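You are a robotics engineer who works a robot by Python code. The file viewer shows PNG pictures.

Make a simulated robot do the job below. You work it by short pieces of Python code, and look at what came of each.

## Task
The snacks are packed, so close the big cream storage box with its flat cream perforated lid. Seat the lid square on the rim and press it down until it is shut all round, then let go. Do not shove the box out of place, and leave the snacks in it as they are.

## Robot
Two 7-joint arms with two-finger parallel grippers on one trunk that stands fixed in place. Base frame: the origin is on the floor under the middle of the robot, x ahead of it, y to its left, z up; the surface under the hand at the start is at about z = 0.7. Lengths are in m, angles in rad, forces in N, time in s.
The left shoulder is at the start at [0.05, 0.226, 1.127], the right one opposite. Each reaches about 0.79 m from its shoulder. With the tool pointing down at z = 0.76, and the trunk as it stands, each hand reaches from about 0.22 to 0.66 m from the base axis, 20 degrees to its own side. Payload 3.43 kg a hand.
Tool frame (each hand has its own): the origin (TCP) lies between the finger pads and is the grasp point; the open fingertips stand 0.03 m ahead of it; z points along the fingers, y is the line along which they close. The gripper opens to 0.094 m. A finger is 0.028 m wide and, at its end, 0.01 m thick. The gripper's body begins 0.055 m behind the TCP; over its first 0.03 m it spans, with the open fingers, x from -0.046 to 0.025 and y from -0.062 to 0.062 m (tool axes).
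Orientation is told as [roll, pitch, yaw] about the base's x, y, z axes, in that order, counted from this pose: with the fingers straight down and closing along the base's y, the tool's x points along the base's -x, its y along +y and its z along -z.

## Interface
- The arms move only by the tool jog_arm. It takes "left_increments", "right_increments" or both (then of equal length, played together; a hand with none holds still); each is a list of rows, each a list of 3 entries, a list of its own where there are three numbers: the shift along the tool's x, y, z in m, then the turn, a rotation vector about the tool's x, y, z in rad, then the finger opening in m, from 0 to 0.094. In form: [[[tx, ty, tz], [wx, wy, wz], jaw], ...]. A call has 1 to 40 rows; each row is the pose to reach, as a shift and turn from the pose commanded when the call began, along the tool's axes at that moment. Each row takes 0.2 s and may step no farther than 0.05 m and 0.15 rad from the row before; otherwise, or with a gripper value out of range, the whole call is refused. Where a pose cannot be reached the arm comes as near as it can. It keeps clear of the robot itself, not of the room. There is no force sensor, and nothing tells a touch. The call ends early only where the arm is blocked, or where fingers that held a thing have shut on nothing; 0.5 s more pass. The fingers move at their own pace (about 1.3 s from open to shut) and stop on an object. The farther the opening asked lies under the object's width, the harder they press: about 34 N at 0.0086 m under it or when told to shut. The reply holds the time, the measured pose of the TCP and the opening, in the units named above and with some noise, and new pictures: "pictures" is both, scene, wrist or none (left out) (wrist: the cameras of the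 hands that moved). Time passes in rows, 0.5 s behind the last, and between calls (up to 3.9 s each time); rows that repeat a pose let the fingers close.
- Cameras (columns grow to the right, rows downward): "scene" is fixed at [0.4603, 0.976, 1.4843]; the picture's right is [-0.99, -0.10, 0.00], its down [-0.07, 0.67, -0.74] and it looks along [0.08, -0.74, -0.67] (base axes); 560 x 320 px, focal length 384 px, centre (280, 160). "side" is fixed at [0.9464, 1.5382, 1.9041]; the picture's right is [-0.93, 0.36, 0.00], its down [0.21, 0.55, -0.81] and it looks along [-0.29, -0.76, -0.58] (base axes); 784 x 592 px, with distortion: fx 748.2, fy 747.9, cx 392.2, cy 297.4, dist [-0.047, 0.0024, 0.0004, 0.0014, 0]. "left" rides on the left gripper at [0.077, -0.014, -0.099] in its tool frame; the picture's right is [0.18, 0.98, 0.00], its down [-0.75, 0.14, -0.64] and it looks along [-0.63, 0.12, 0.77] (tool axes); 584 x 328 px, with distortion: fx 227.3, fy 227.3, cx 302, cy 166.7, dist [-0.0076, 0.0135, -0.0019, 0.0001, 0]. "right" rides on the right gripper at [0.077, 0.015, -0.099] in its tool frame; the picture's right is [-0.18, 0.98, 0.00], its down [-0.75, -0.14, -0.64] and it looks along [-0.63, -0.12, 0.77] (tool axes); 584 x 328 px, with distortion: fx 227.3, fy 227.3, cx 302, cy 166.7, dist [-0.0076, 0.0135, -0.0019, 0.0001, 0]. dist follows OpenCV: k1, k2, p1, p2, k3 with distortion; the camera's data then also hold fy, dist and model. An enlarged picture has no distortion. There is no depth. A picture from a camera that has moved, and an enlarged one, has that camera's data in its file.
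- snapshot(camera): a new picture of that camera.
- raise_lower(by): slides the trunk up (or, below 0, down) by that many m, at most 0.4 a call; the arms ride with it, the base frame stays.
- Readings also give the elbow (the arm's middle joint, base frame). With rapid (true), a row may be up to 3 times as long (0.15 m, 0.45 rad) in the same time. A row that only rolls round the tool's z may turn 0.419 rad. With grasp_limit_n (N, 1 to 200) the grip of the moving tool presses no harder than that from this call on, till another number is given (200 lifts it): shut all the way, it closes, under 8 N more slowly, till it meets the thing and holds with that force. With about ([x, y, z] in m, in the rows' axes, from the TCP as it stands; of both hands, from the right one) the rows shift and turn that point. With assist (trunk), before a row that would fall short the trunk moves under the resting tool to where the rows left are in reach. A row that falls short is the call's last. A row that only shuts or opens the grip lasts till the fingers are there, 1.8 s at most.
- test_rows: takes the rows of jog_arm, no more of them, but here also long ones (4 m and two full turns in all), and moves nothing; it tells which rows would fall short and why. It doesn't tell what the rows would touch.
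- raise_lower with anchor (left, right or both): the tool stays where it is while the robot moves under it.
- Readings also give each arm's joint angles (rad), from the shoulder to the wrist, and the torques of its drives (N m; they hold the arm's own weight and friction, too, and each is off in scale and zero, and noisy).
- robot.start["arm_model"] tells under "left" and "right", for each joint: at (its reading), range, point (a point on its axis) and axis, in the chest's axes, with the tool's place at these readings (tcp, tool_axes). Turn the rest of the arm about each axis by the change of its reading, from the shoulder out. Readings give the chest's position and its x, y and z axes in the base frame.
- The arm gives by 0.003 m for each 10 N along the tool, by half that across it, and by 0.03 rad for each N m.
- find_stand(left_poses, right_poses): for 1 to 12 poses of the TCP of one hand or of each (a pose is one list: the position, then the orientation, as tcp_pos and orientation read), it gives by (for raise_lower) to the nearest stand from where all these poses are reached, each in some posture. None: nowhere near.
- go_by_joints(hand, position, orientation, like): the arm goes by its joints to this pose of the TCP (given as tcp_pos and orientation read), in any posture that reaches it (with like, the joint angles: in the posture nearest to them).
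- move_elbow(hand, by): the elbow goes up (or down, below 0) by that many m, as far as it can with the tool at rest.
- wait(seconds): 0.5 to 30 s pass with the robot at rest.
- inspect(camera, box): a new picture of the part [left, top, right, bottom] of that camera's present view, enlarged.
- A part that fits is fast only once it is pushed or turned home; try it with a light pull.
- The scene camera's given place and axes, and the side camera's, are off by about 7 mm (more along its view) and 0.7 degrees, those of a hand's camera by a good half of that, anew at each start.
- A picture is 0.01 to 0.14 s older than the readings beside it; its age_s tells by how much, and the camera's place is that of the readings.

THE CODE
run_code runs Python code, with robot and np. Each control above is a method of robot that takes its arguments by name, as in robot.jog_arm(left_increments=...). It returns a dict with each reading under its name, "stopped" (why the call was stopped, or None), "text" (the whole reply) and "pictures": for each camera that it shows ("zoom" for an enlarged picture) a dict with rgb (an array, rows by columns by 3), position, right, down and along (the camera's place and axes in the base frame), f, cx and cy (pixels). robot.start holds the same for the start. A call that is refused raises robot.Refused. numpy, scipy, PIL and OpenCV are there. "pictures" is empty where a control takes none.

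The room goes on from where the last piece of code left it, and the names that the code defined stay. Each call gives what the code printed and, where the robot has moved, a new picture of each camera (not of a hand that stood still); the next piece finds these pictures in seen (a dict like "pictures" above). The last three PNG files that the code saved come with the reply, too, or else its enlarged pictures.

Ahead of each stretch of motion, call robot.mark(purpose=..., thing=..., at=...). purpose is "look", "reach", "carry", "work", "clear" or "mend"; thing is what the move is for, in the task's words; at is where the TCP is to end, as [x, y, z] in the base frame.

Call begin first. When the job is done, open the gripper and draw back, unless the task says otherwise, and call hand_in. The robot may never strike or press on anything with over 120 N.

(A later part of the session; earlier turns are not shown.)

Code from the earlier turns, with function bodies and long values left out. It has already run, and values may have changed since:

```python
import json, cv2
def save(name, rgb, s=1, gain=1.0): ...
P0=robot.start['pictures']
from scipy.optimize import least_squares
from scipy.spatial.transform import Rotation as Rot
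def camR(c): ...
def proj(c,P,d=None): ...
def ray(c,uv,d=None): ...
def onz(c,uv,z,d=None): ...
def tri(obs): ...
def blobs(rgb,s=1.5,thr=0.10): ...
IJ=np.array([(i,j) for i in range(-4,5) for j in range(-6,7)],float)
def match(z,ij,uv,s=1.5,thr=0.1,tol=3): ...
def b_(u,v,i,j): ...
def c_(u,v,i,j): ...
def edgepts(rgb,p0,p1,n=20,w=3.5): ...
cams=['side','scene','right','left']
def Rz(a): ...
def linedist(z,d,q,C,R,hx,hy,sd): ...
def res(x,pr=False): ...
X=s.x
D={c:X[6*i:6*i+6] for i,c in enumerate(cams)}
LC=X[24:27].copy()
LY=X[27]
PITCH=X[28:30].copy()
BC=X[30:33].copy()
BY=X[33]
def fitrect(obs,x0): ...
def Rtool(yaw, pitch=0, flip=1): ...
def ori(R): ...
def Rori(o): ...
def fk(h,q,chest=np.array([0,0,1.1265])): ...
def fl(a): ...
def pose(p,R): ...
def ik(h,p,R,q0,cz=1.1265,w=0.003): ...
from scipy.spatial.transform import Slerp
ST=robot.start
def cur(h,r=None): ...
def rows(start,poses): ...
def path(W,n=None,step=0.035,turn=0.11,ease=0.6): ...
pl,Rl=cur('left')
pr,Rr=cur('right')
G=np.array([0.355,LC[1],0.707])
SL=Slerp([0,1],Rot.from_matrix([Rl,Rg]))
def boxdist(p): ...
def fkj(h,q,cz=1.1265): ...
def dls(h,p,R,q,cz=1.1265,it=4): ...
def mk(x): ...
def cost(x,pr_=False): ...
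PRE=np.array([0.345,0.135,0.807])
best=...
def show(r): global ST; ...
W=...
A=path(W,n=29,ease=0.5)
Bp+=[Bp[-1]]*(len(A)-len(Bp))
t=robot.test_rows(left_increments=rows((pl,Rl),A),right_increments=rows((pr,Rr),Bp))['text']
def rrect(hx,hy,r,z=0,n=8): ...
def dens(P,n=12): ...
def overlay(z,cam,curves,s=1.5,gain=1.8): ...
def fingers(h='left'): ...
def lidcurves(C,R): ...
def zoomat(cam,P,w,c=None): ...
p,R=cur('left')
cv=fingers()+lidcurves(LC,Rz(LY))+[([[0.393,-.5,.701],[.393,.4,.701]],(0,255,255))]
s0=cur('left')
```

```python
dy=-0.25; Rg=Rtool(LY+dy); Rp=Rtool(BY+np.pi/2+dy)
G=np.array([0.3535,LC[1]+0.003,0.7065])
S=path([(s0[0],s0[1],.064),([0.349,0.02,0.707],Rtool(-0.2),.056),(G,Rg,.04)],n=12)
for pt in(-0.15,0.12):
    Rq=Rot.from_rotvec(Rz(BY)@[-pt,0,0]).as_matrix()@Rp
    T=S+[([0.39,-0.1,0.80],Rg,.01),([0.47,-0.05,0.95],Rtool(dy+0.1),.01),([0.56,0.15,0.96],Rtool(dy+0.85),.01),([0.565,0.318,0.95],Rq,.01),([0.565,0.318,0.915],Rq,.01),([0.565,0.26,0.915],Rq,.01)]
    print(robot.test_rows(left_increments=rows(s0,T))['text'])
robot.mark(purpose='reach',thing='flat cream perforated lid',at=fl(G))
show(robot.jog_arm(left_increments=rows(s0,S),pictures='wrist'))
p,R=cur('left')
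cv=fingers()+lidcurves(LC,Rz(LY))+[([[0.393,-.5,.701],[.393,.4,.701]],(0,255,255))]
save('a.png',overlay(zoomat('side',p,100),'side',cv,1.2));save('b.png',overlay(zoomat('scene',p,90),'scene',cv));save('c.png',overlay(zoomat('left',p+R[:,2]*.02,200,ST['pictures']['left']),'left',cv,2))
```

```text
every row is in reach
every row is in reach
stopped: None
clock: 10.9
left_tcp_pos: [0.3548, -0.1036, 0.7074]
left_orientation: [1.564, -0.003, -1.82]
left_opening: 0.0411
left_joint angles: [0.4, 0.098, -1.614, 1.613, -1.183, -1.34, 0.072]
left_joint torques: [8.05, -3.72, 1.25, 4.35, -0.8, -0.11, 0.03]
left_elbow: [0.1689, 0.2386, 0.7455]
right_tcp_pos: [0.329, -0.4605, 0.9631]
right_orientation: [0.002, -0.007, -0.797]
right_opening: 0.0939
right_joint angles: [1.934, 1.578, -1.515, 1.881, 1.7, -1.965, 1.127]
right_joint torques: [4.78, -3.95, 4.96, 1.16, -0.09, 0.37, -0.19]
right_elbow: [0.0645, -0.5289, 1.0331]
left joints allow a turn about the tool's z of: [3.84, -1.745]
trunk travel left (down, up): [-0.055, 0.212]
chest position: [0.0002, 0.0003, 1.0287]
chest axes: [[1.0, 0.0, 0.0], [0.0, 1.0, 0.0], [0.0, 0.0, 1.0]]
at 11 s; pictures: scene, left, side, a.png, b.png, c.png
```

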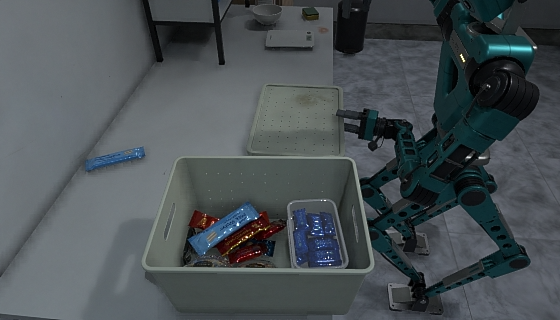

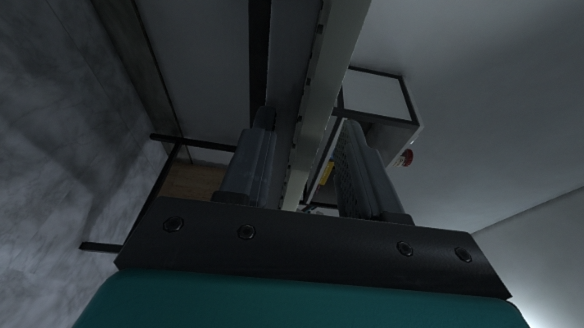

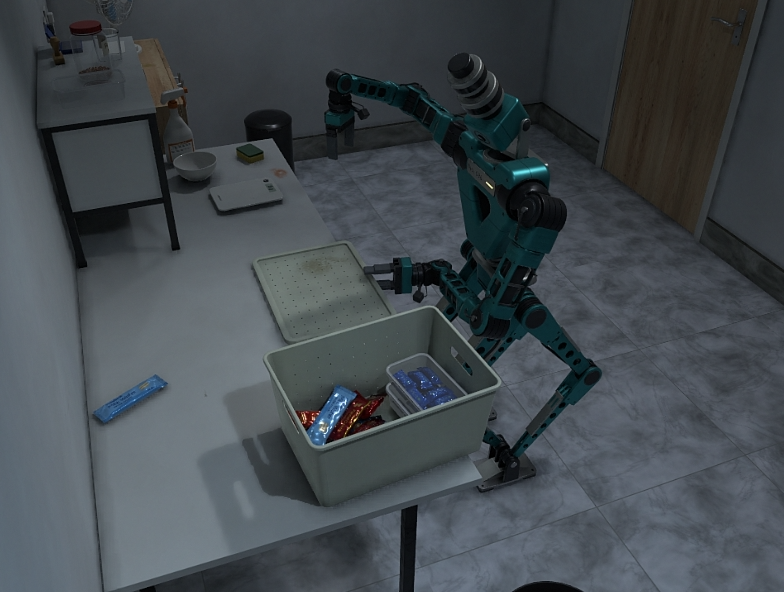

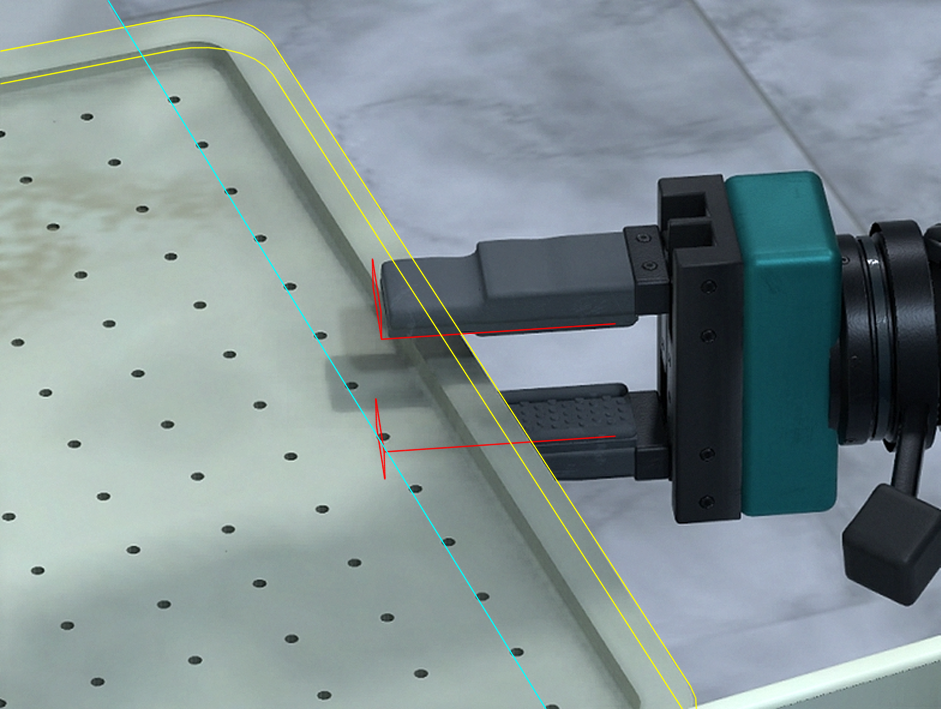

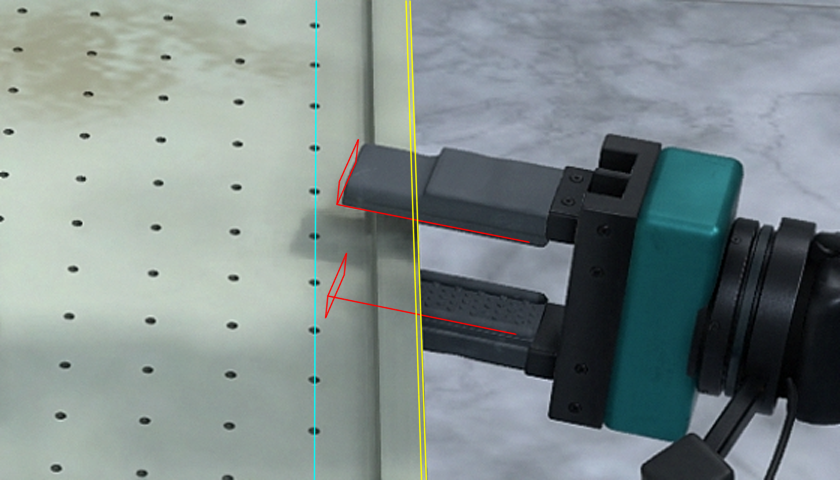

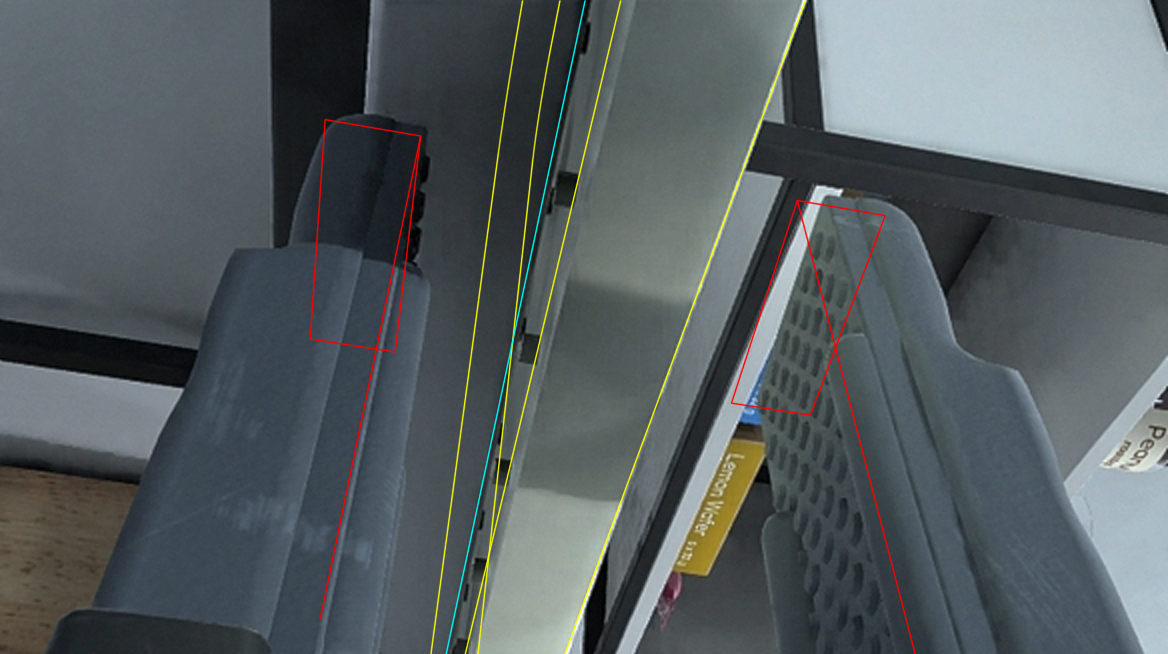

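```python
robot.mark(purpose='reach',thing='flat cream perforated lid',at=fl(G))
r=robot.jog_arm(left_increments=[[[0,0,0],[0,0,0],0.0]]); show(r)
if 0.005<r['left_opening']<0.02:
    s0=cur('left')
    robot.mark(purpose='carry',thing='flat cream perforated lid',at=[0.565,0.319,0.925])
    S=path([(s0[0],s0[1],0),(s0[0]+[0.004,0,0.025],s0[1],0),(s0[0]+[0.03,0.0,0.08],s0[1],0)],n=7)
    show(robot.jog_arm(left_increments=rows(s0,S)))
```

```text
stopped: None
clock: 11.9
left_tcp_pos: [0.3547, -0.1036, 0.7072]
left_orientation: [1.564, -0.003, -1.82]
left_opening: 0.0157
left_joint angles: [0.4, 0.099, -1.616, 1.613, -1.183, -1.34, 0.073]
left_joint torques: [8.15, -4.4, 1.3, 4.27, -0.99, -0.2, -0.01]
left_elbow: [0.1689, 0.2386, 0.7455]
right_tcp_pos: [0.3291, -0.4605, 0.9631]
right_orientation: [0.002, -0.007, -0.797]
right_opening: 0.0939
right_joint angles: [1.934, 1.578, -1.515, 1.881, 1.7, -1.965, 1.127]
right_joint torques: [5.17, -4.17, 4.97, 1.49, -0.1, 0.36, -0.15]
right_elbow: [0.0645, -0.5289, 1.0331]
left joints allow a turn about the tool's z of: [3.84, -1.745]
trunk travel left (down, up): [-0.055, 0.212]
chest position: [0.0002, 0.0003, 1.0286]
chest axes: [[1.0, 0.0, -0.0001], [0.0, 1.0, 0.0], [0.0001, 0.0, 1.0]]
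stopped: None
clock: 13.6
left_tcp_pos: [0.3846, -0.1022, 0.7863]
left_orientation: [1.568, -0.006, -1.821]
left_opening: 0.0156
left_joint angles: [0.492, 0.106, -1.513, 1.817, -1.028, -1.34, -0.147]
left_joint torques: [10.84, -4.88, 1.87, 4.58, -1.47, 0.16, -0.08]
left_elbow: [0.1952, 0.2376, 0.7589]
right_tcp_pos: [0.3292, -0.4605, 0.963]
right_orientation: [0.002, -0.007, -0.797]
right_opening: 0.0939
right_joint angles: [1.934, 1.576, -1.515, 1.881, 1.7, -1.965, 1.127]
right_joint torques: [4.92, -4.24, 5.13, 1.62, -0.11, 0.38, -0.24]
right_elbow: [0.0645, -0.5289, 1.0331]
left joints allow a turn about the tool's z of: [3.84, -1.92]
trunk travel left (down, up): [-0.055, 0.212]
chest position: [0.0004, 0.0003, 1.0286]
chest axes: [[1.0, 0.0, -0.0003], [0.0, 1.0, 0.0], [0.0003, 0.0, 1.0]]
at 14 s; pictures: scene, left, side
```

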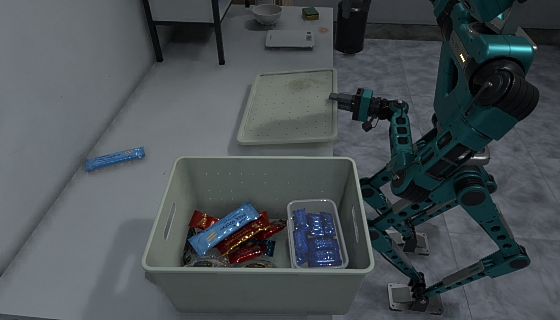

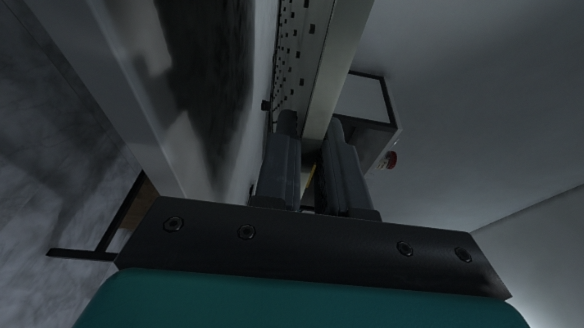

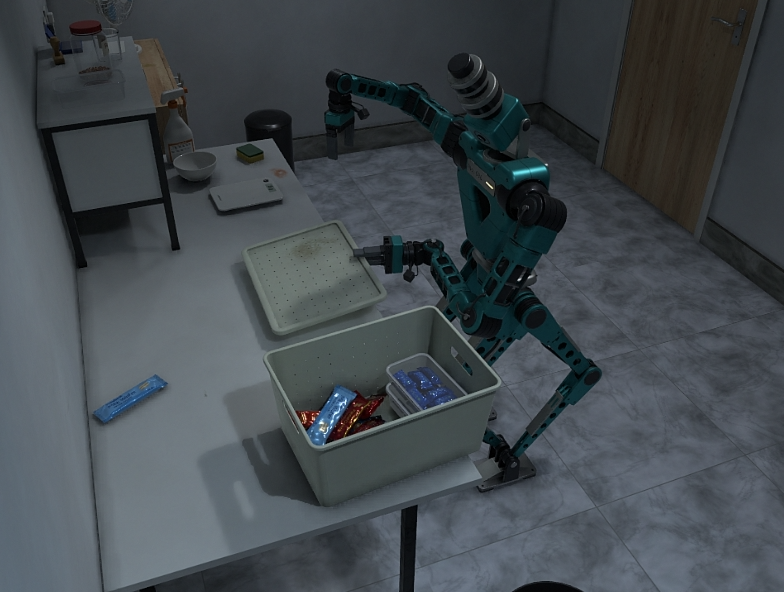

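```python
from scipy.spatial import cKDTree
HP=np.c_[IJ*PITCH,np.zeros(len(IJ))]
def lidpics(C,R):
    out=[]
    for cam in('side','scene'):
        uv=proj(P0[cam],C+rrect(.1528,.2075,.025)@R.T,D[cam]); H,Wd=P0[cam]['rgb'].shape[:2]
        lo_=uv.min(0)-14;hi_=uv.max(0)+14
        z=robot.inspect(camera=cam,box=[int(max(lo_[0],0)),int(max(lo_[1],0)),int(min(hi_[0],Wd)),int(min(hi_[1],H))])['pictures']['zoom'];z['cam']=cam
        sc=z['f']/np.linalg.norm(C-z['position'])*0.0012
        z['B']=blobs(z['rgb'],max(sc,1.2),0.1)+0.5; z['T']=cKDTree(z['B']); out.append(z)
    return out
def lidfit(zs,C,R,tols=(10,7,4,2,1.2)):
    for t in tols:
        m=[]
        for z in zs:
            d,k=z['T'].query(proj(z,C+HP@R.T,D[z['cam']])); ok=d<t; m.append((z,HP[ok],z['B'][k[ok]]))
        if min(len(a[1]) for a in m)<5: return C,R,0,9,m
        f=lambda x:np.concatenate([(proj(z,C+x[:3]+P@(Rot.from_rotvec(x[3:]).as_matrix()@R).T,D[z['cam']])-uv).ravel() for z,P,uv in m])
        s=least_squares(f,np.zeros(6),loss='soft_l1',x_scale=0.01,max_nfev=12); C=C+s.x[:3];R=Rot.from_rotvec(s.x[3:]).as_matrix()@R
    return C,R,sum(len(a[1]) for a in m),s.fun.std(),m
p,R=cur('left')
def guess(a):
    Rr_=Rot.from_euler('y',a).as_matrix()@Rz(LY); return p+Rr_@(LC-[0.3547,-0.1036,0.7072]),Rr_
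zs=lidpics(*guess(0.15))
fits=[lidfit(zs,*guess(a)) for a in np.arange(0,0.32,0.03)]
C,RL,n,e,m=max(fits,key=lambda f:f[2]); print([f[2] for f in fits]);print(C,Rot.from_matrix(RL).as_euler('xyz'),n,e)
print('lowest',(C+rrect(.1528,.2075,.025,-.0055)@RL.T)[:,2].min())
save('a.png',overlay(zs[0],'side',lidcurves(C,RL),1.2));
save('b.png',overlay(zoomat('scene',p,70),'scene',[]));save('c.png',overlay(zoomat('left',p+R[:,2]*.03,260,ST['pictures']['left']),'left',[],2,2.5))
```

```text
[31, 35, 0, 234, 234, 234, 234, 0, 137, 30, 16]
[ 0.5369 -0.1077  0.7639] [-0.0065  0.1337 -0.0006] 234 0.30361776162547754
lowest 0.7369009764740764
Traceback (most recent call last):
  File "code20", line 30, in <module>
    save('b.png',overlay(zoomat('scene',p,70),'scene',[]));save('c.png',overlay(zoomat('left',p+R[:,2]*.03,260,ST['pictures']['left']),'left',[],2,2.5))
                                                                                                               ~~~~~~~~~~~~~~^^^^^^^^
KeyError: 'left'
at 14 s; pictures: a.png, b.png
```

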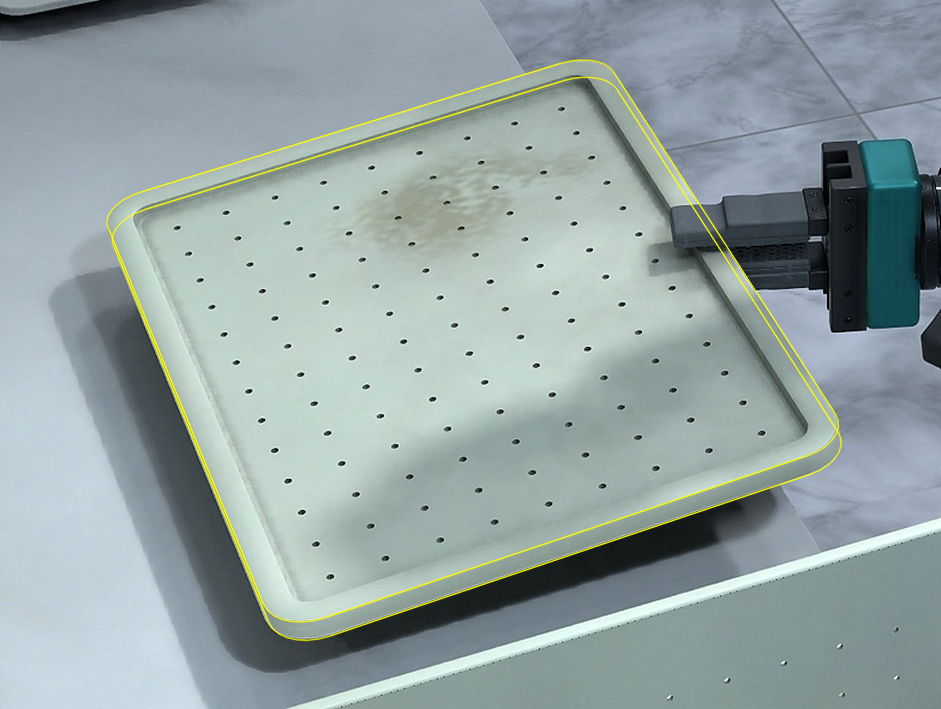

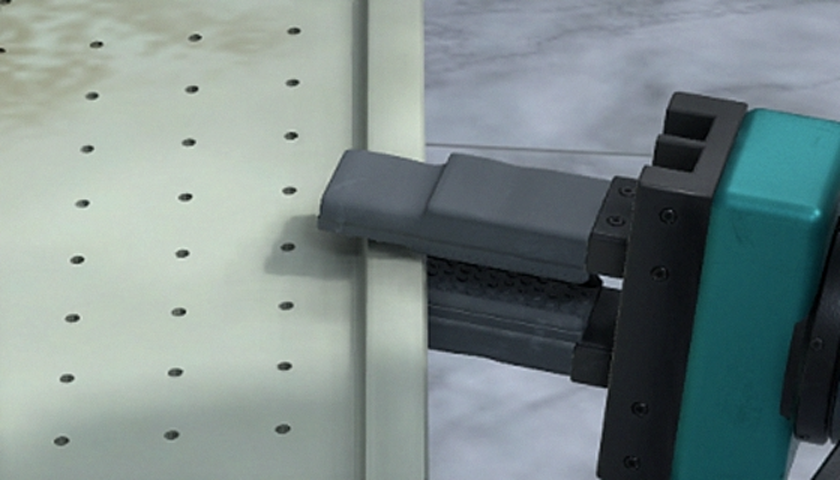

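```python
s0=cur('left'); TL=(s0[1].T@(C-s0[0]),s0[1].T@RL)
RS=Rz(BY+np.pi/2); CS=np.array([BC[0],BC[1],0.9000])
def lidtarget(tilt,dz=0,off=(0,0)):
    piv=np.array([0.146,0,0.0045]); Rr_=RS@Rot.from_euler('y',tilt).as_matrix()
    return CS+RS@(piv+[off[0],off[1],0])-Rr_@piv+[0,0,dz],Rr_
def toolfor(C_,R_): Rt=R_@TL[1].T; return C_-Rt@TL[0],Rt
print(toolfor(*lidtarget(0.1)))
ph,Rh=toolfor(*lidtarget(0.10,0.028))
SL=Slerp([0,1],Rot.from_matrix([s0[1],Rh]))
S=path([(*s0,0),([0.45,-0.07,0.93],SL(0.12).as_matrix(),0),([0.53,0.06,0.98],SL(0.45).as_matrix(),0),([0.562,0.22,0.975],SL(0.82).as_matrix(),0),(ph,Rh,0)],n=28,ease=0.7)
q=np.array(ST['left_joint angles'])
for p,R,j in S:
    q,e,pts=dls('left',p,R,q,1.0286); O=p+R@TL[0]+dens(rrect(.1528,.2075,.025,-.0055),6)@(R@TL[1]).T
    print(p.round(3),q.round(2),pts[3].round(2),'lid-box %.3f arm-box %.3f lidxmax %.2f'%(min(boxdist(o) for o in O),min(boxdist(a) for a in np.linspace(pts[3],pts[5],8)),O[:,0].max()))
print(robot.test_rows(left_increments=rows(s0,S))['text'])
save('c.png',overlay(zoomat('left',s0[0]+s0[1][:,2]*.03,260),'left',[],2,2.5))
```

```text
(array([0.5589, 0.3209, 0.9319]), array([[-0.9869,  0.0039,  0.1614],
       [ 0.1613, -0.0292,  0.9865],
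       [ 0.0086,  0.9996,  0.0282]]))
[ 0.388 -0.102  0.796] [ 0.5   0.1  -1.5   1.83 -1.01 -1.35 -0.17] [0.2  0.24 0.76] lid-box 0.210 arm-box 0.177 lidxmax 0.69
[ 0.392 -0.102  0.81 ] [ 0.51  0.09 -1.48  1.85 -0.99 -1.37 -0.21] [0.2  0.23 0.76] lid-box 0.210 arm-box 0.175 lidxmax 0.70
[ 0.398 -0.1    0.826] [ 0.53  0.07 -1.45  1.87 -0.96 -1.39 -0.26] [0.21 0.23 0.77] lid-box 0.208 arm-box 0.173 lidxmax 0.71
[ 0.405 -0.098  0.844] [ 0.55  0.05 -1.42  1.9  -0.93 -1.41 -0.31] [0.21 0.22 0.77] lid-box 0.206 arm-box 0.170 lidxmax 0.72
[ 0.413 -0.094  0.864] [ 0.58  0.04 -1.38  1.92 -0.9  -1.44 -0.36] [0.22 0.22 0.78] lid-box 0.202 arm-box 0.167 lidxmax 0.73
[ 0.421 -0.09   0.884] [ 0.6   0.02 -1.34  1.94 -0.87 -1.47 -0.41] [0.23 0.21 0.78] lid-box 0.191 arm-box 0.164 lidxmax 0.74
[ 0.431 -0.083  0.904] [ 0.63  0.   -1.3   1.95 -0.84 -1.49 -0.46] [0.23 0.21 0.79] lid-box 0.178 arm-box 0.161 lidxmax 0.76
[ 0.442 -0.076  0.92 ] [ 0.66 -0.01 -1.25  1.95 -0.81 -1.51 -0.5 ] [0.24 0.2  0.79] lid-box 0.163 arm-box 0.157 lidxmax 0.77
[ 0.453 -0.067  0.933] [ 0.69 -0.03 -1.22  1.94 -0.81 -1.54 -0.53] [0.25 0.2  0.8 ] lid-box 0.143 arm-box 0.155 lidxmax 0.79
[ 0.467 -0.053  0.945] [ 0.71 -0.05 -1.17  1.91 -0.82 -1.59 -0.55] [0.25 0.19 0.8 ] lid-box 0.109 arm-box 0.155 lidxmax 0.81
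[ 0.482 -0.033  0.957] [ 0.74 -0.05 -1.13  1.88 -0.83 -1.63 -0.57] [0.26 0.19 0.81] lid-box 0.071 arm-box 0.152 lidxmax 0.84
[ 0.498 -0.009  0.967] [ 0.77 -0.04 -1.08  1.86 -0.84 -1.67 -0.58] [0.27 0.2  0.82] lid-box 0.034 arm-box 0.145 lidxmax 0.86
[0.512 0.018 0.975] [ 0.79 -0.03 -1.03  1.83 -0.86 -1.7  -0.59] [0.27 0.2  0.82] lid-box 0.025 arm-box 0.137 lidxmax 0.87
[0.524 0.045 0.979] [ 0.81 -0.01 -0.99  1.8  -0.88 -1.73 -0.6 ] [0.28 0.21 0.83] lid-box 0.030 arm-box 0.129 lidxmax 0.88
[0.533 0.069 0.98 ] [ 0.83  0.01 -0.96  1.77 -0.9  -1.77 -0.59] [0.28 0.21 0.83] lid-box 0.031 arm-box 0.123 lidxmax 0.89
[0.54  0.093 0.98 ] [ 0.84  0.02 -0.93  1.73 -0.93 -1.8  -0.59] [0.28 0.22 0.83] lid-box 0.032 arm-box 0.118 lidxmax 0.89
[0.547 0.116 0.979] [ 0.85  0.04 -0.9   1.68 -0.96 -1.83 -0.58] [0.29 0.22 0.84] lid-box 0.031 arm-box 0.112 lidxmax 0.88
[0.552 0.139 0.979] [ 0.86  0.06 -0.88  1.64 -0.98 -1.85 -0.56] [0.29 0.23 0.84] lid-box 0.031 arm-box 0.106 lidxmax 0.88
[0.557 0.162 0.978] [ 0.87  0.07 -0.85  1.6  -1.   -1.88 -0.55] [0.29 0.23 0.84] lid-box 0.031 arm-box 0.100 lidxmax 0.87
[0.56  0.185 0.977] [ 0.89  0.09 -0.82  1.56 -1.02 -1.9  -0.54] [0.29 0.24 0.85] lid-box 0.031 arm-box 0.095 lidxmax 0.85
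[0.562 0.207 0.976] [ 0.9   0.11 -0.8   1.52 -1.03 -1.92 -0.53] [0.3  0.25 0.85] lid-box 0.030 arm-box 0.089 lidxmax 0.84
[0.562 0.228 0.974] [ 0.9   0.13 -0.78  1.49 -1.05 -1.94 -0.52] [0.3  0.25 0.85] lid-box 0.029 arm-box 0.084 lidxmax 0.82
[0.562 0.249 0.972] [ 0.9   0.16 -0.75  1.46 -1.05 -1.96 -0.51] [0.3  0.26 0.85] lid-box 0.028 arm-box 0.079 lidxmax 0.81
[0.562 0.268 0.969] [ 0.91  0.18 -0.73  1.43 -1.06 -1.97 -0.49] [0.3  0.27 0.85] lid-box 0.025 arm-box 0.074 lidxmax 0.79
[0.561 0.285 0.966] [ 0.91  0.2  -0.72  1.4  -1.06 -1.97 -0.48] [0.3  0.27 0.86] lid-box 0.023 arm-box 0.067 lidxmax 0.78
[0.56  0.3   0.964] [ 0.91  0.22 -0.7   1.38 -1.07 -1.98 -0.47] [0.3  0.28 0.86] lid-box 0.020 arm-box 0.062 lidxmax 0.77
[0.56  0.312 0.962] [ 0.91  0.23 -0.69  1.36 -1.07 -1.98 -0.46] [0.3  0.28 0.86] lid-box 0.018 arm-box 0.057 lidxmax 0.77
[0.559 0.321 0.96 ] [ 0.91  0.24 -0.68  1.35 -1.07 -1.98 -0.45] [0.29 0.29 0.86] lid-box 0.017 arm-box 0.054 lidxmax 0.77
every row is in reach
at 14 s; pictures: scene, side, c.png
```

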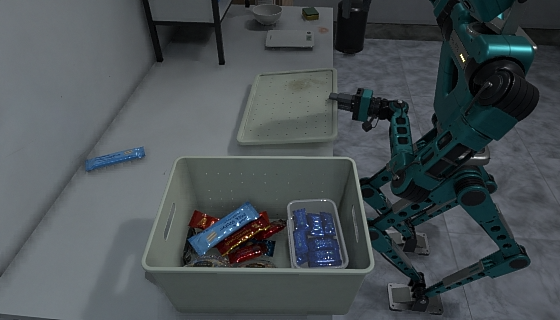

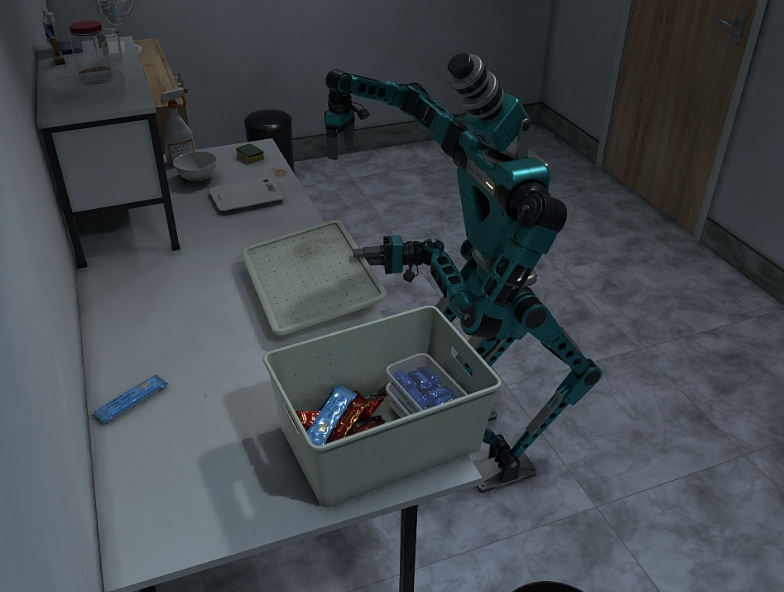

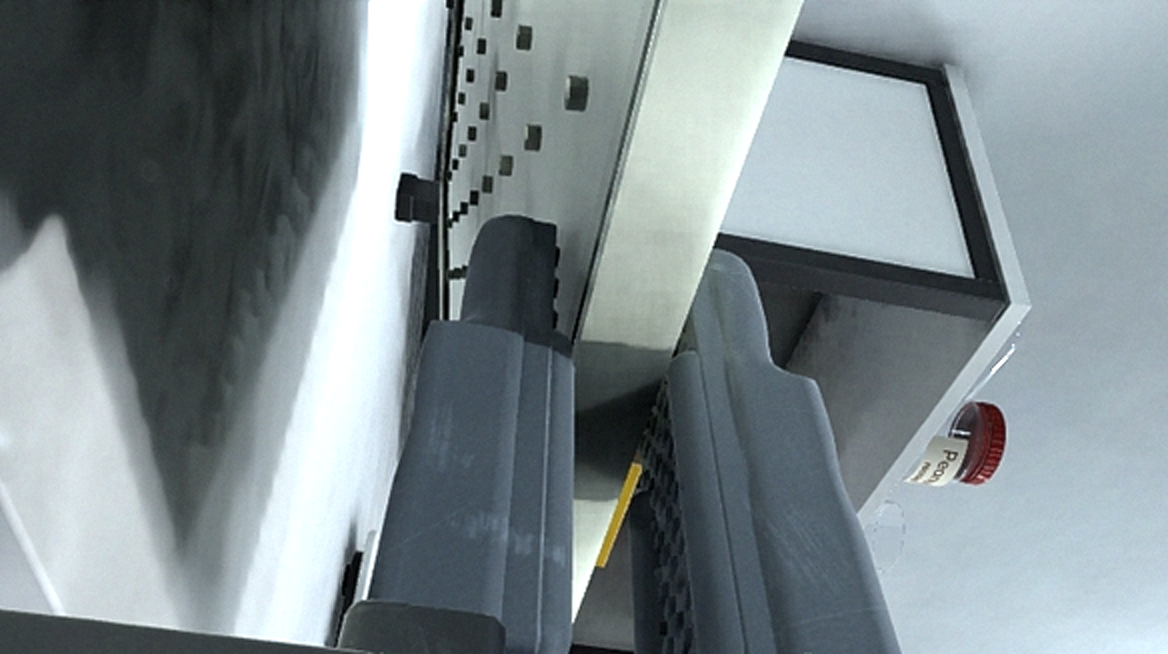

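```python
print('wall',onz(P0['scene'],[(82,167),(150,70)],0.701,D['scene']),'shelf leg',onz(P0['scene'],[(221,64)],0.701,D['scene']))
def swivel(q,p,R,dz,cz=1.0286):
    z0=fkj('left',q,cz)[2][3][2]; last=z0
    for i in range(200):
        _,_,pts,J=fkj('left',q,cz); n=np.linalg.svd(J)[2][-1]
        if (fkj('left',q+0.01*n,cz)[2][3][2]-pts[3][2])*dz<0:n=-n
        q,e,pts=dls('left',p,R,q+0.02*n,cz)
        if abs(pts[3][2]-z0)>=abs(dz):break
    return q
for k,dz in[(-1,-0.015),(-1,-0.025),(13,-0.02),(19,-0.02),(19,-0.03)]:
    q=np.array(ST['left_joint angles'])
    if k<0:q=swivel(q,*s0,dz);print(q.round(2),fkj('left',q,1.0286)[2][3])
    for i,(p,R,j) in enumerate(S+[(*toolfor(*lidtarget(0.085)),0)]):
        q,e,pts=dls('left',p,R,q,1.0286)
        if i==k:q=swivel(q,p,R,dz);print(q.round(2),fkj('left',q,1.0286)[2][3])
    print('  ->',k,dz,q.round(2),pts[3].round(3),min(boxdist(a) for a in np.linspace(pts[3],pts[5],8)))
```

```text
wall [[ 1.1396  0.2014  0.701 ]
 [ 1.1446 -0.3876  0.701 ]] shelf leg [[ 0.863  -0.4652  0.701 ]]
[ 0.36  0.09 -1.39  1.81 -1.11 -1.22 -0.21] [0.1611 0.2339 0.7453]
  -> -1 -0.015 [ 0.79  0.14 -0.53  1.31 -1.24 -1.86 -0.42] [0.277 0.258 0.829] 0.08141147268391147
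[ 0.25  0.07 -1.29  1.81 -1.18 -1.12 -0.26] [0.1317 0.2269 0.7353]
  -> -1 -0.025 [ 0.75  0.06 -0.4   1.31 -1.37 -1.77 -0.44] [0.271 0.235 0.819] 0.10115124929765458
[ 0.7  -0.09 -0.88  1.8  -1.   -1.61 -0.68] [0.2538 0.1828 0.8065]
  -> 13 -0.02 [ 0.79  0.14 -0.53  1.31 -1.24 -1.87 -0.42] [0.277 0.259 0.829] 0.08099270677409152
[ 0.79 -0.01 -0.67  1.55 -1.18 -1.77 -0.61] [0.2769 0.2098 0.8262]
  -> 19 -0.02 [ 0.79  0.13 -0.52  1.31 -1.25 -1.86 -0.42] [0.277 0.256 0.828] 0.08293238854242836
[ 0.73 -0.09 -0.57  1.55 -1.28 -1.68 -0.64] [0.2646 0.1876 0.816 ]
  -> 19 -0.03 [ 0.75  0.06 -0.4   1.31 -1.37 -1.77 -0.44] [0.271 0.236 0.819] 0.10030894521541386
at 14 s; pictures: none, as the robot has not moved
```

```python
robot.mark(purpose='carry',thing='flat cream perforated lid',at=[0.559,0.321,0.928])
S=path([(*s0,0),([0.45,-0.07,0.93],SL(0.12).as_matrix(),0),([0.53,0.06,0.985],SL(0.45).as_matrix(),0),([0.56,0.185,0.982],SL(0.74).as_matrix(),0)],n=21,ease=0.7)
r=robot.jog_arm(left_increments=rows(s0,S)); print(r['stopped'],r['left_elbow'],r['left_joint angles'],r['left_opening'])
if r['stopped'] is None:
    r=robot.move_elbow(hand='left',by=-0.03)
show(r)
def measure():
    global TL
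    p,R=cur('left'); C,RL=p+R@TL[0],R@TL[1]; zs=lidpics(C,RL); C,RL,n,e,m=lidfit(zs,C,RL)
    print('lid',C,Rot.from_matrix(RS.T@RL).as_euler('xyz'),[len(a[1]) for a in m],e)
    if n>150:
        T=(R.T@(C-p),R.T@RL); print('slip',T[0]-TL[0],Rot.from_matrix(TL[1].T@T[1]).as_rotvec()); TL=T
    return C,RL,zs,m
C,RL,zs,m=measure()
```

```text
None [0.2735, 0.1989, 0.8213] [0.771, -0.045, -0.625, 1.574, -1.216, -1.73, -0.646] 0.0157
stopped: None
clock: 19.3
left_tcp_pos: [0.5597, 0.1838, 0.9822]
left_orientation: [1.588, 0.006, -0.597]
left_opening: 0.0157
left_joint angles: [0.642, -0.283, -0.367, 1.571, -1.491, -1.457, -0.703]
left_joint torques: [17.65, -3.26, -1.37, 3.84, -1.18, 0.93, -0.03]
left_elbow: [0.2393, 0.1334, 0.8067]
right_tcp_pos: [0.3292, -0.4605, 0.9631]
right_orientation: [0.002, -0.007, -0.797]
right_opening: 0.0939
right_joint angles: [1.934, 1.578, -1.515, 1.881, 1.7, -1.965, 1.127]
right_joint torques: [4.29, -3.7, 5.04, 1.63, -0.12, 0.46, -0.22]
right_elbow: [0.0645, -0.5289, 1.0331]
trunk travel left (down, up): [-0.055, 0.212]
chest position: [0.0014, -0.0018, 1.0278]
chest axes: [[1.0, 0.0, -0.0001], [0.0, 1.0, 0.0], [0.0001, 0.0, 1.0]]
lid [0.6178 0.3296 0.9649] [ 0.0025  0.116  -0.4366] [117, 117] 0.24132763327957207
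slip [0.0013 0.0016 0.0039] [ 0.0024  0.0047 -0.0017]
at 19 s; pictures: scene, left, side, 233_zoom.png, 234_zoom.png
```

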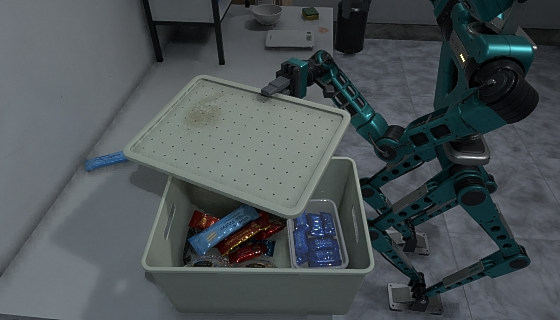

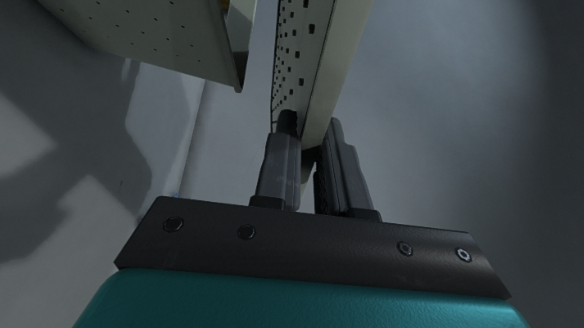

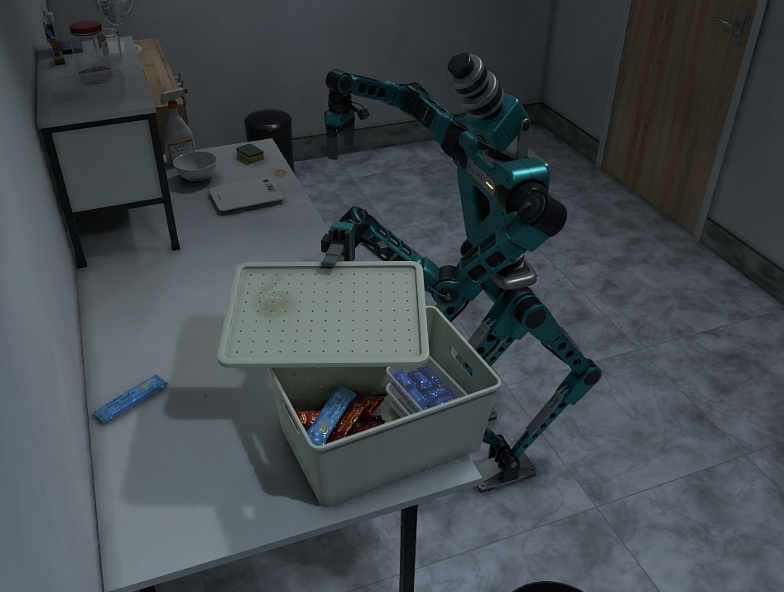

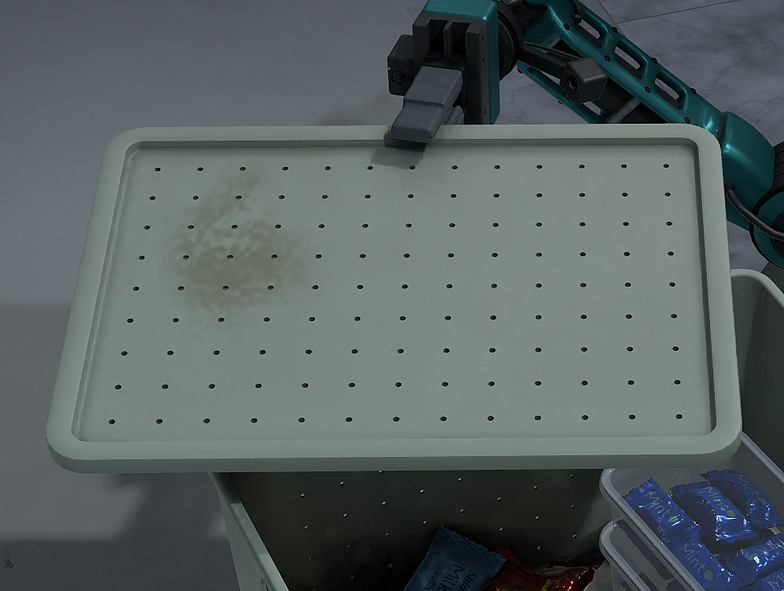

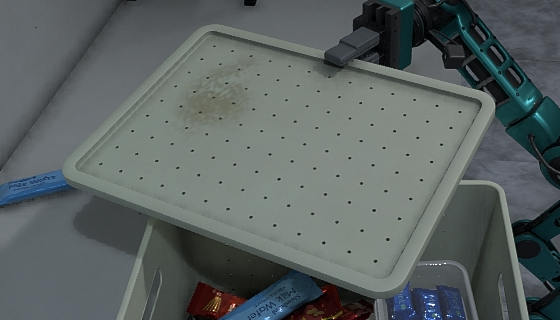

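```python
OBS=[(C,RL,m)]
s0=cur('left')
ph,Rh=toolfor(*lidtarget(0.10,0.022))
SL=Slerp([0,1],Rot.from_matrix([s0[1],Rh]))
S=path([(*s0,0),([0.56,0.285,0.972],SL(0.8).as_matrix(),0),(ph,Rh,0)],n=11,ease=0.8)
q=np.array(ST['left_joint angles'])
for p,R,j in S: q,e,pts=dls('left',p,R,q,1.028)
print(q,pts[3],min(boxdist(a) for a in np.linspace(pts[3],pts[5],8)))
t=robot.test_rows(left_increments=rows(s0,S+[(ph-[0,0,.028],Rh,0),(ph-[0,0.06,.028],Rh,0)]))['text'];print(t)
if t.startswith('every'):
    show(robot.jog_arm(left_increments=rows(s0,S)))
    C,RL,zs,m=measure(); OBS.append((C,RL,m)); print(lidtarget(0.10,0.022)[0])
```

```text
[ 0.745  -0.1218 -0.1627  1.3245 -1.6012 -1.6017 -0.5155] [0.2687 0.1855 0.82  ] 0.13849639110398387
every row is in reach
stopped: None
clock: 22.5
left_tcp_pos: [0.5573, 0.3168, 0.9521]
left_orientation: [1.606, 0.012, -0.156]
left_opening: 0.0157
left_joint angles: [0.745, -0.099, -0.194, 1.333, -1.576, -1.628, -0.524]
left_joint torques: [20.34, -0.88, -1.35, 4.0, -1.36, 0.68, -0.02]
left_elbow: [0.2673, 0.1905, 0.8179]
right_tcp_pos: [0.3292, -0.4604, 0.963]
right_orientation: [0.002, -0.007, -0.797]
right_opening: 0.0939
right_joint angles: [1.934, 1.578, -1.515, 1.881, 1.7, -1.963, 1.127]
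right_joint torques: [5.0, -4.33, 5.11, 1.44, -0.08, 0.33, -0.1]
right_elbow: [0.0666, -0.5304, 1.0368]
left joints allow a turn about the tool's z of: [2.443, -3.491]
trunk travel left (down, up): [-0.055, 0.212]
chest position: [0.0014, -0.0017, 1.028]
chest axes: [[1.0, 0.0, -0.0002], [0.0, 1.0, -0.0001], [0.0002, 0.0001, 1.0]]
lid [0.5493 0.4735 0.9369] [0.0026 0.0981 0.0043] [117, 117] 0.29419742795307796
slip [-0.0018 -0.0008 -0.    ] [-0.0012  0.001  -0.0001]
[0.5508 0.4737 0.9366]
at 23 s; pictures: scene, left, side, 238_zoom.png, 239_zoom.png
```

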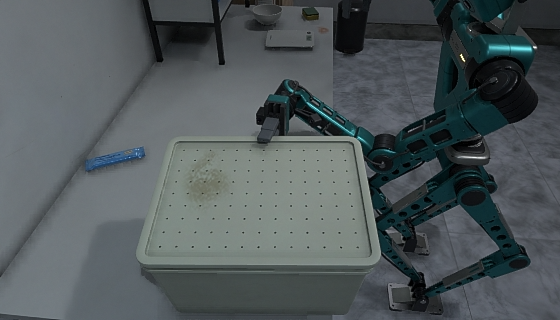

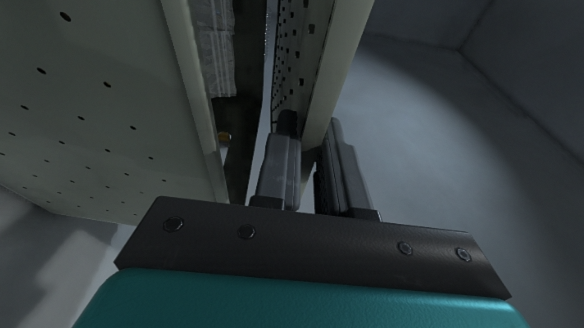

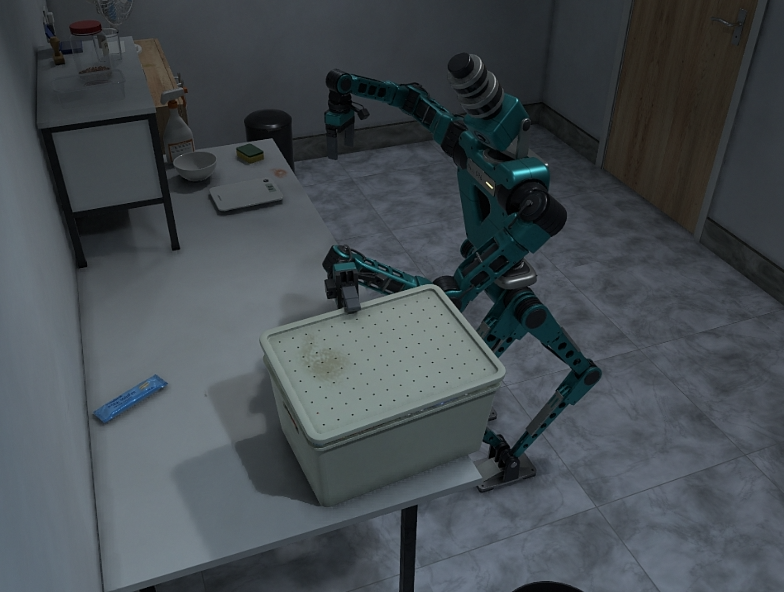

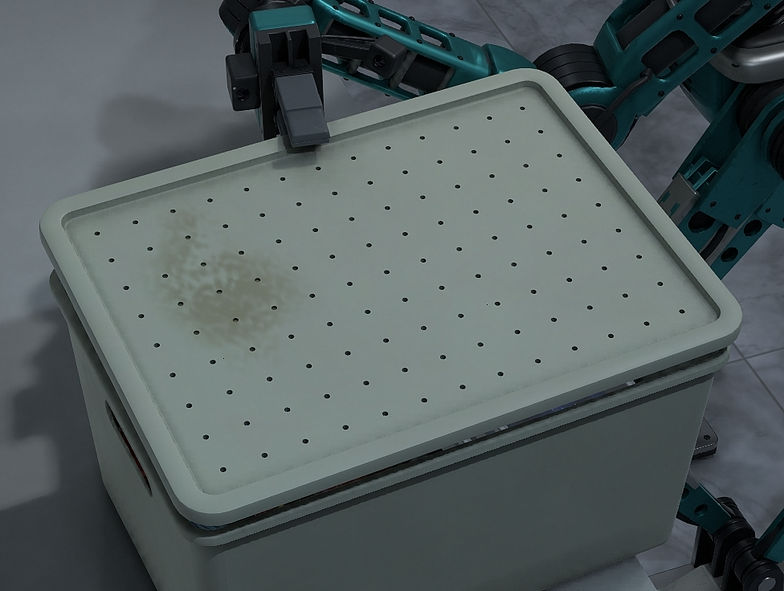

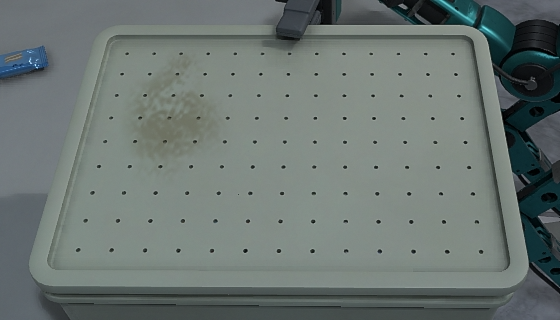

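```python
def res2(x):
    r=[res(x[:37])]; Dd={c:x[6*i:6*i+6] for i,c in enumerate(cams)}
    for k,(C_,R_,m_) in enumerate(OBS):
        y=x[37+6*k:43+6*k]
        for z,P,uv in m_:
            r.append((proj(z,C_+y[:3]+(P*np.r_[x[28:30]/PITCH,1])@(Rot.from_rotvec(y[3:]).as_matrix()@R_).T,Dd[z['cam']])-uv).ravel()/0.4)
    return np.concatenate(r)
s=least_squares(res2,np.r_[X,np.zeros(6*len(OBS))],x_scale=0.01,loss='soft_l1'); X2=s.x
res(X2[:37],True); print(X2[24:30],X2[30:37],X2[37:])
print('lid - box', C+X2[43:46]-X2[30:33], 'before',C-BC)
def boxcurves(): return [(BC+rrect(X[34],X[35],.018,X[36])@Rz(BY).T,(0,255,255))]
zl=robot.inspect(camera='left',box=[120,0,420,170])['pictures']['zoom']
save('c.png',overlay(zl,'left',boxcurves()+lidcurves(C,RL),2.4,2.5))
za=zoomat('scene',BC+Rz(BY)@[.2,.145,0],70);zb=zoomat('scene',BC+Rz(BY)@[-.2,.145,0],70)
save('b.png',np.hstack([overlay(z,'scene',boxcurves()+lidcurves(C,RL),1.3) for z in(za,zb)]))
```

```text
side [-0.002  -0.0024 -0.0025  0.0047 -0.0112  0.0035] 0.11570057481582093
scene [ 0.0029  0.0017  0.0031 -0.0055  0.0043 -0.0041] 0.07824946292191252
right [ 0.001   0.0004  0.0007 -0.0048 -0.0019  0.004 ] 0.0769344725923381
left [-0.0004 -0.0005 -0.0004 -0.0025  0.0025 -0.0011] 0.08128733899908265
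side -y [0.12 0.04]
side -y [0.08 0.04]
side -y [-0.08 -0.1 ]
side -x [ 0.07 -0.33]
side -x [2.51 2.38]
side +y [-0.3  -0.15]
side +y [-0.44  0.15]
side +x [-0.04  0.02]
side +x [0.1  0.17]
scene -y [-0.36 -0.11]
scene -y [ 0.05 -0.23]
scene +x [0.18 0.19]
scene +x [-0.37 -0.33]
scene -x [ 0.04 -0.08]
scene -x [-0.16 -0.21]
scene +y [0.06 0.03]
scene +y [0.1  0.27]
left -x [ 0.03 -0.02]
left -x [-0.08 -0.1 ]
left +y [-0.    0.07]
left -y [-0.15  0.52]
left -y [ 0.57 -0.21]
right +x [-0.15  0.04]
right -y [ 0.05 -0.02]
right -y [-0.01 -0.07]
[ 0.5092 -0.1077  0.7061  0.0008  0.029   0.0285] [0.5507 0.4731 0.9005 0.0871 0.2006 0.1453 0.0037] [-0.0004 -0.0002  0.0001  0.0001  0.0004 -0.0006 -0.0004  0.0001  0.0002  0.0005 -0.0007  0.0003]
lid - box [-0.0017  0.0004  0.0366] before [-0.0015  0.      0.0361]
at 23 s; pictures: c.png, b.png
```

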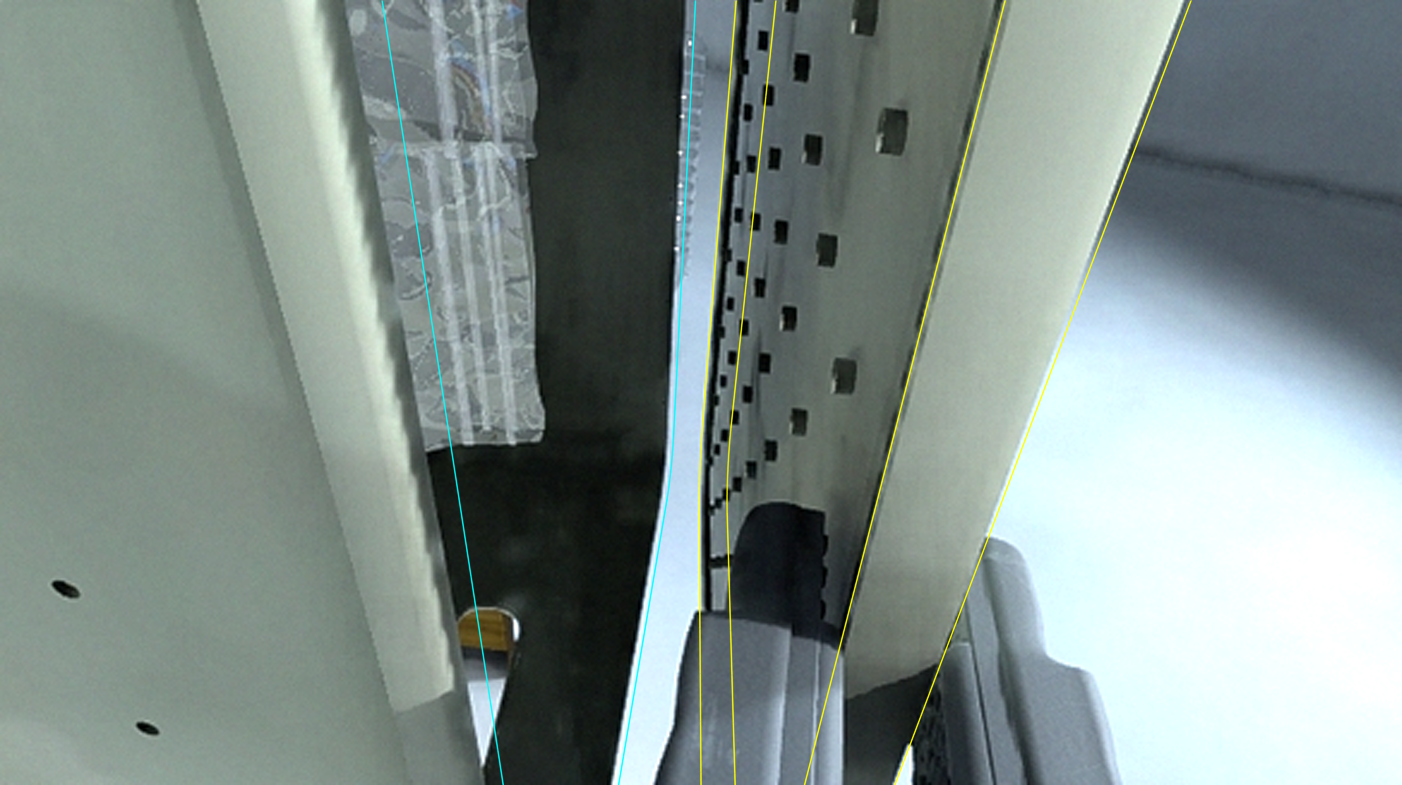

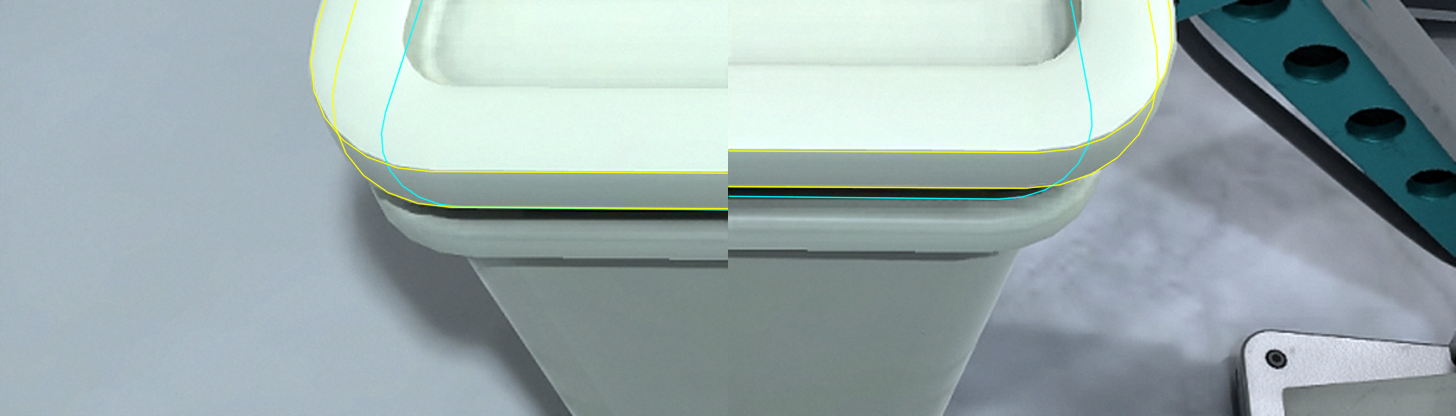

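```python
zl2=robot.inspect(camera='left',box=[215,0,335,68])['pictures']['zoom']
zl3=robot.inspect(camera='left',box=[200,85,320,153])['pictures']['zoom']
save('a.png',overlay(zl2,'left',boxcurves()+lidcurves(C,RL),2,1.4));save('b.png',overlay(zl3,'left',boxcurves()+lidcurves(C,RL),2,1.4))
za=zoomat('side',BC+Rz(BY)@[.2,.145,0],70);zb=zoomat('side',BC+Rz(BY)@[.2,-.145,0],70)
save('c.png',np.hstack([overlay(z,'side',boxcurves()+lidcurves(C,RL),1) for z in(zb,za)]))
```

```text
at 23 s; pictures: a.png, b.png, c.png
```

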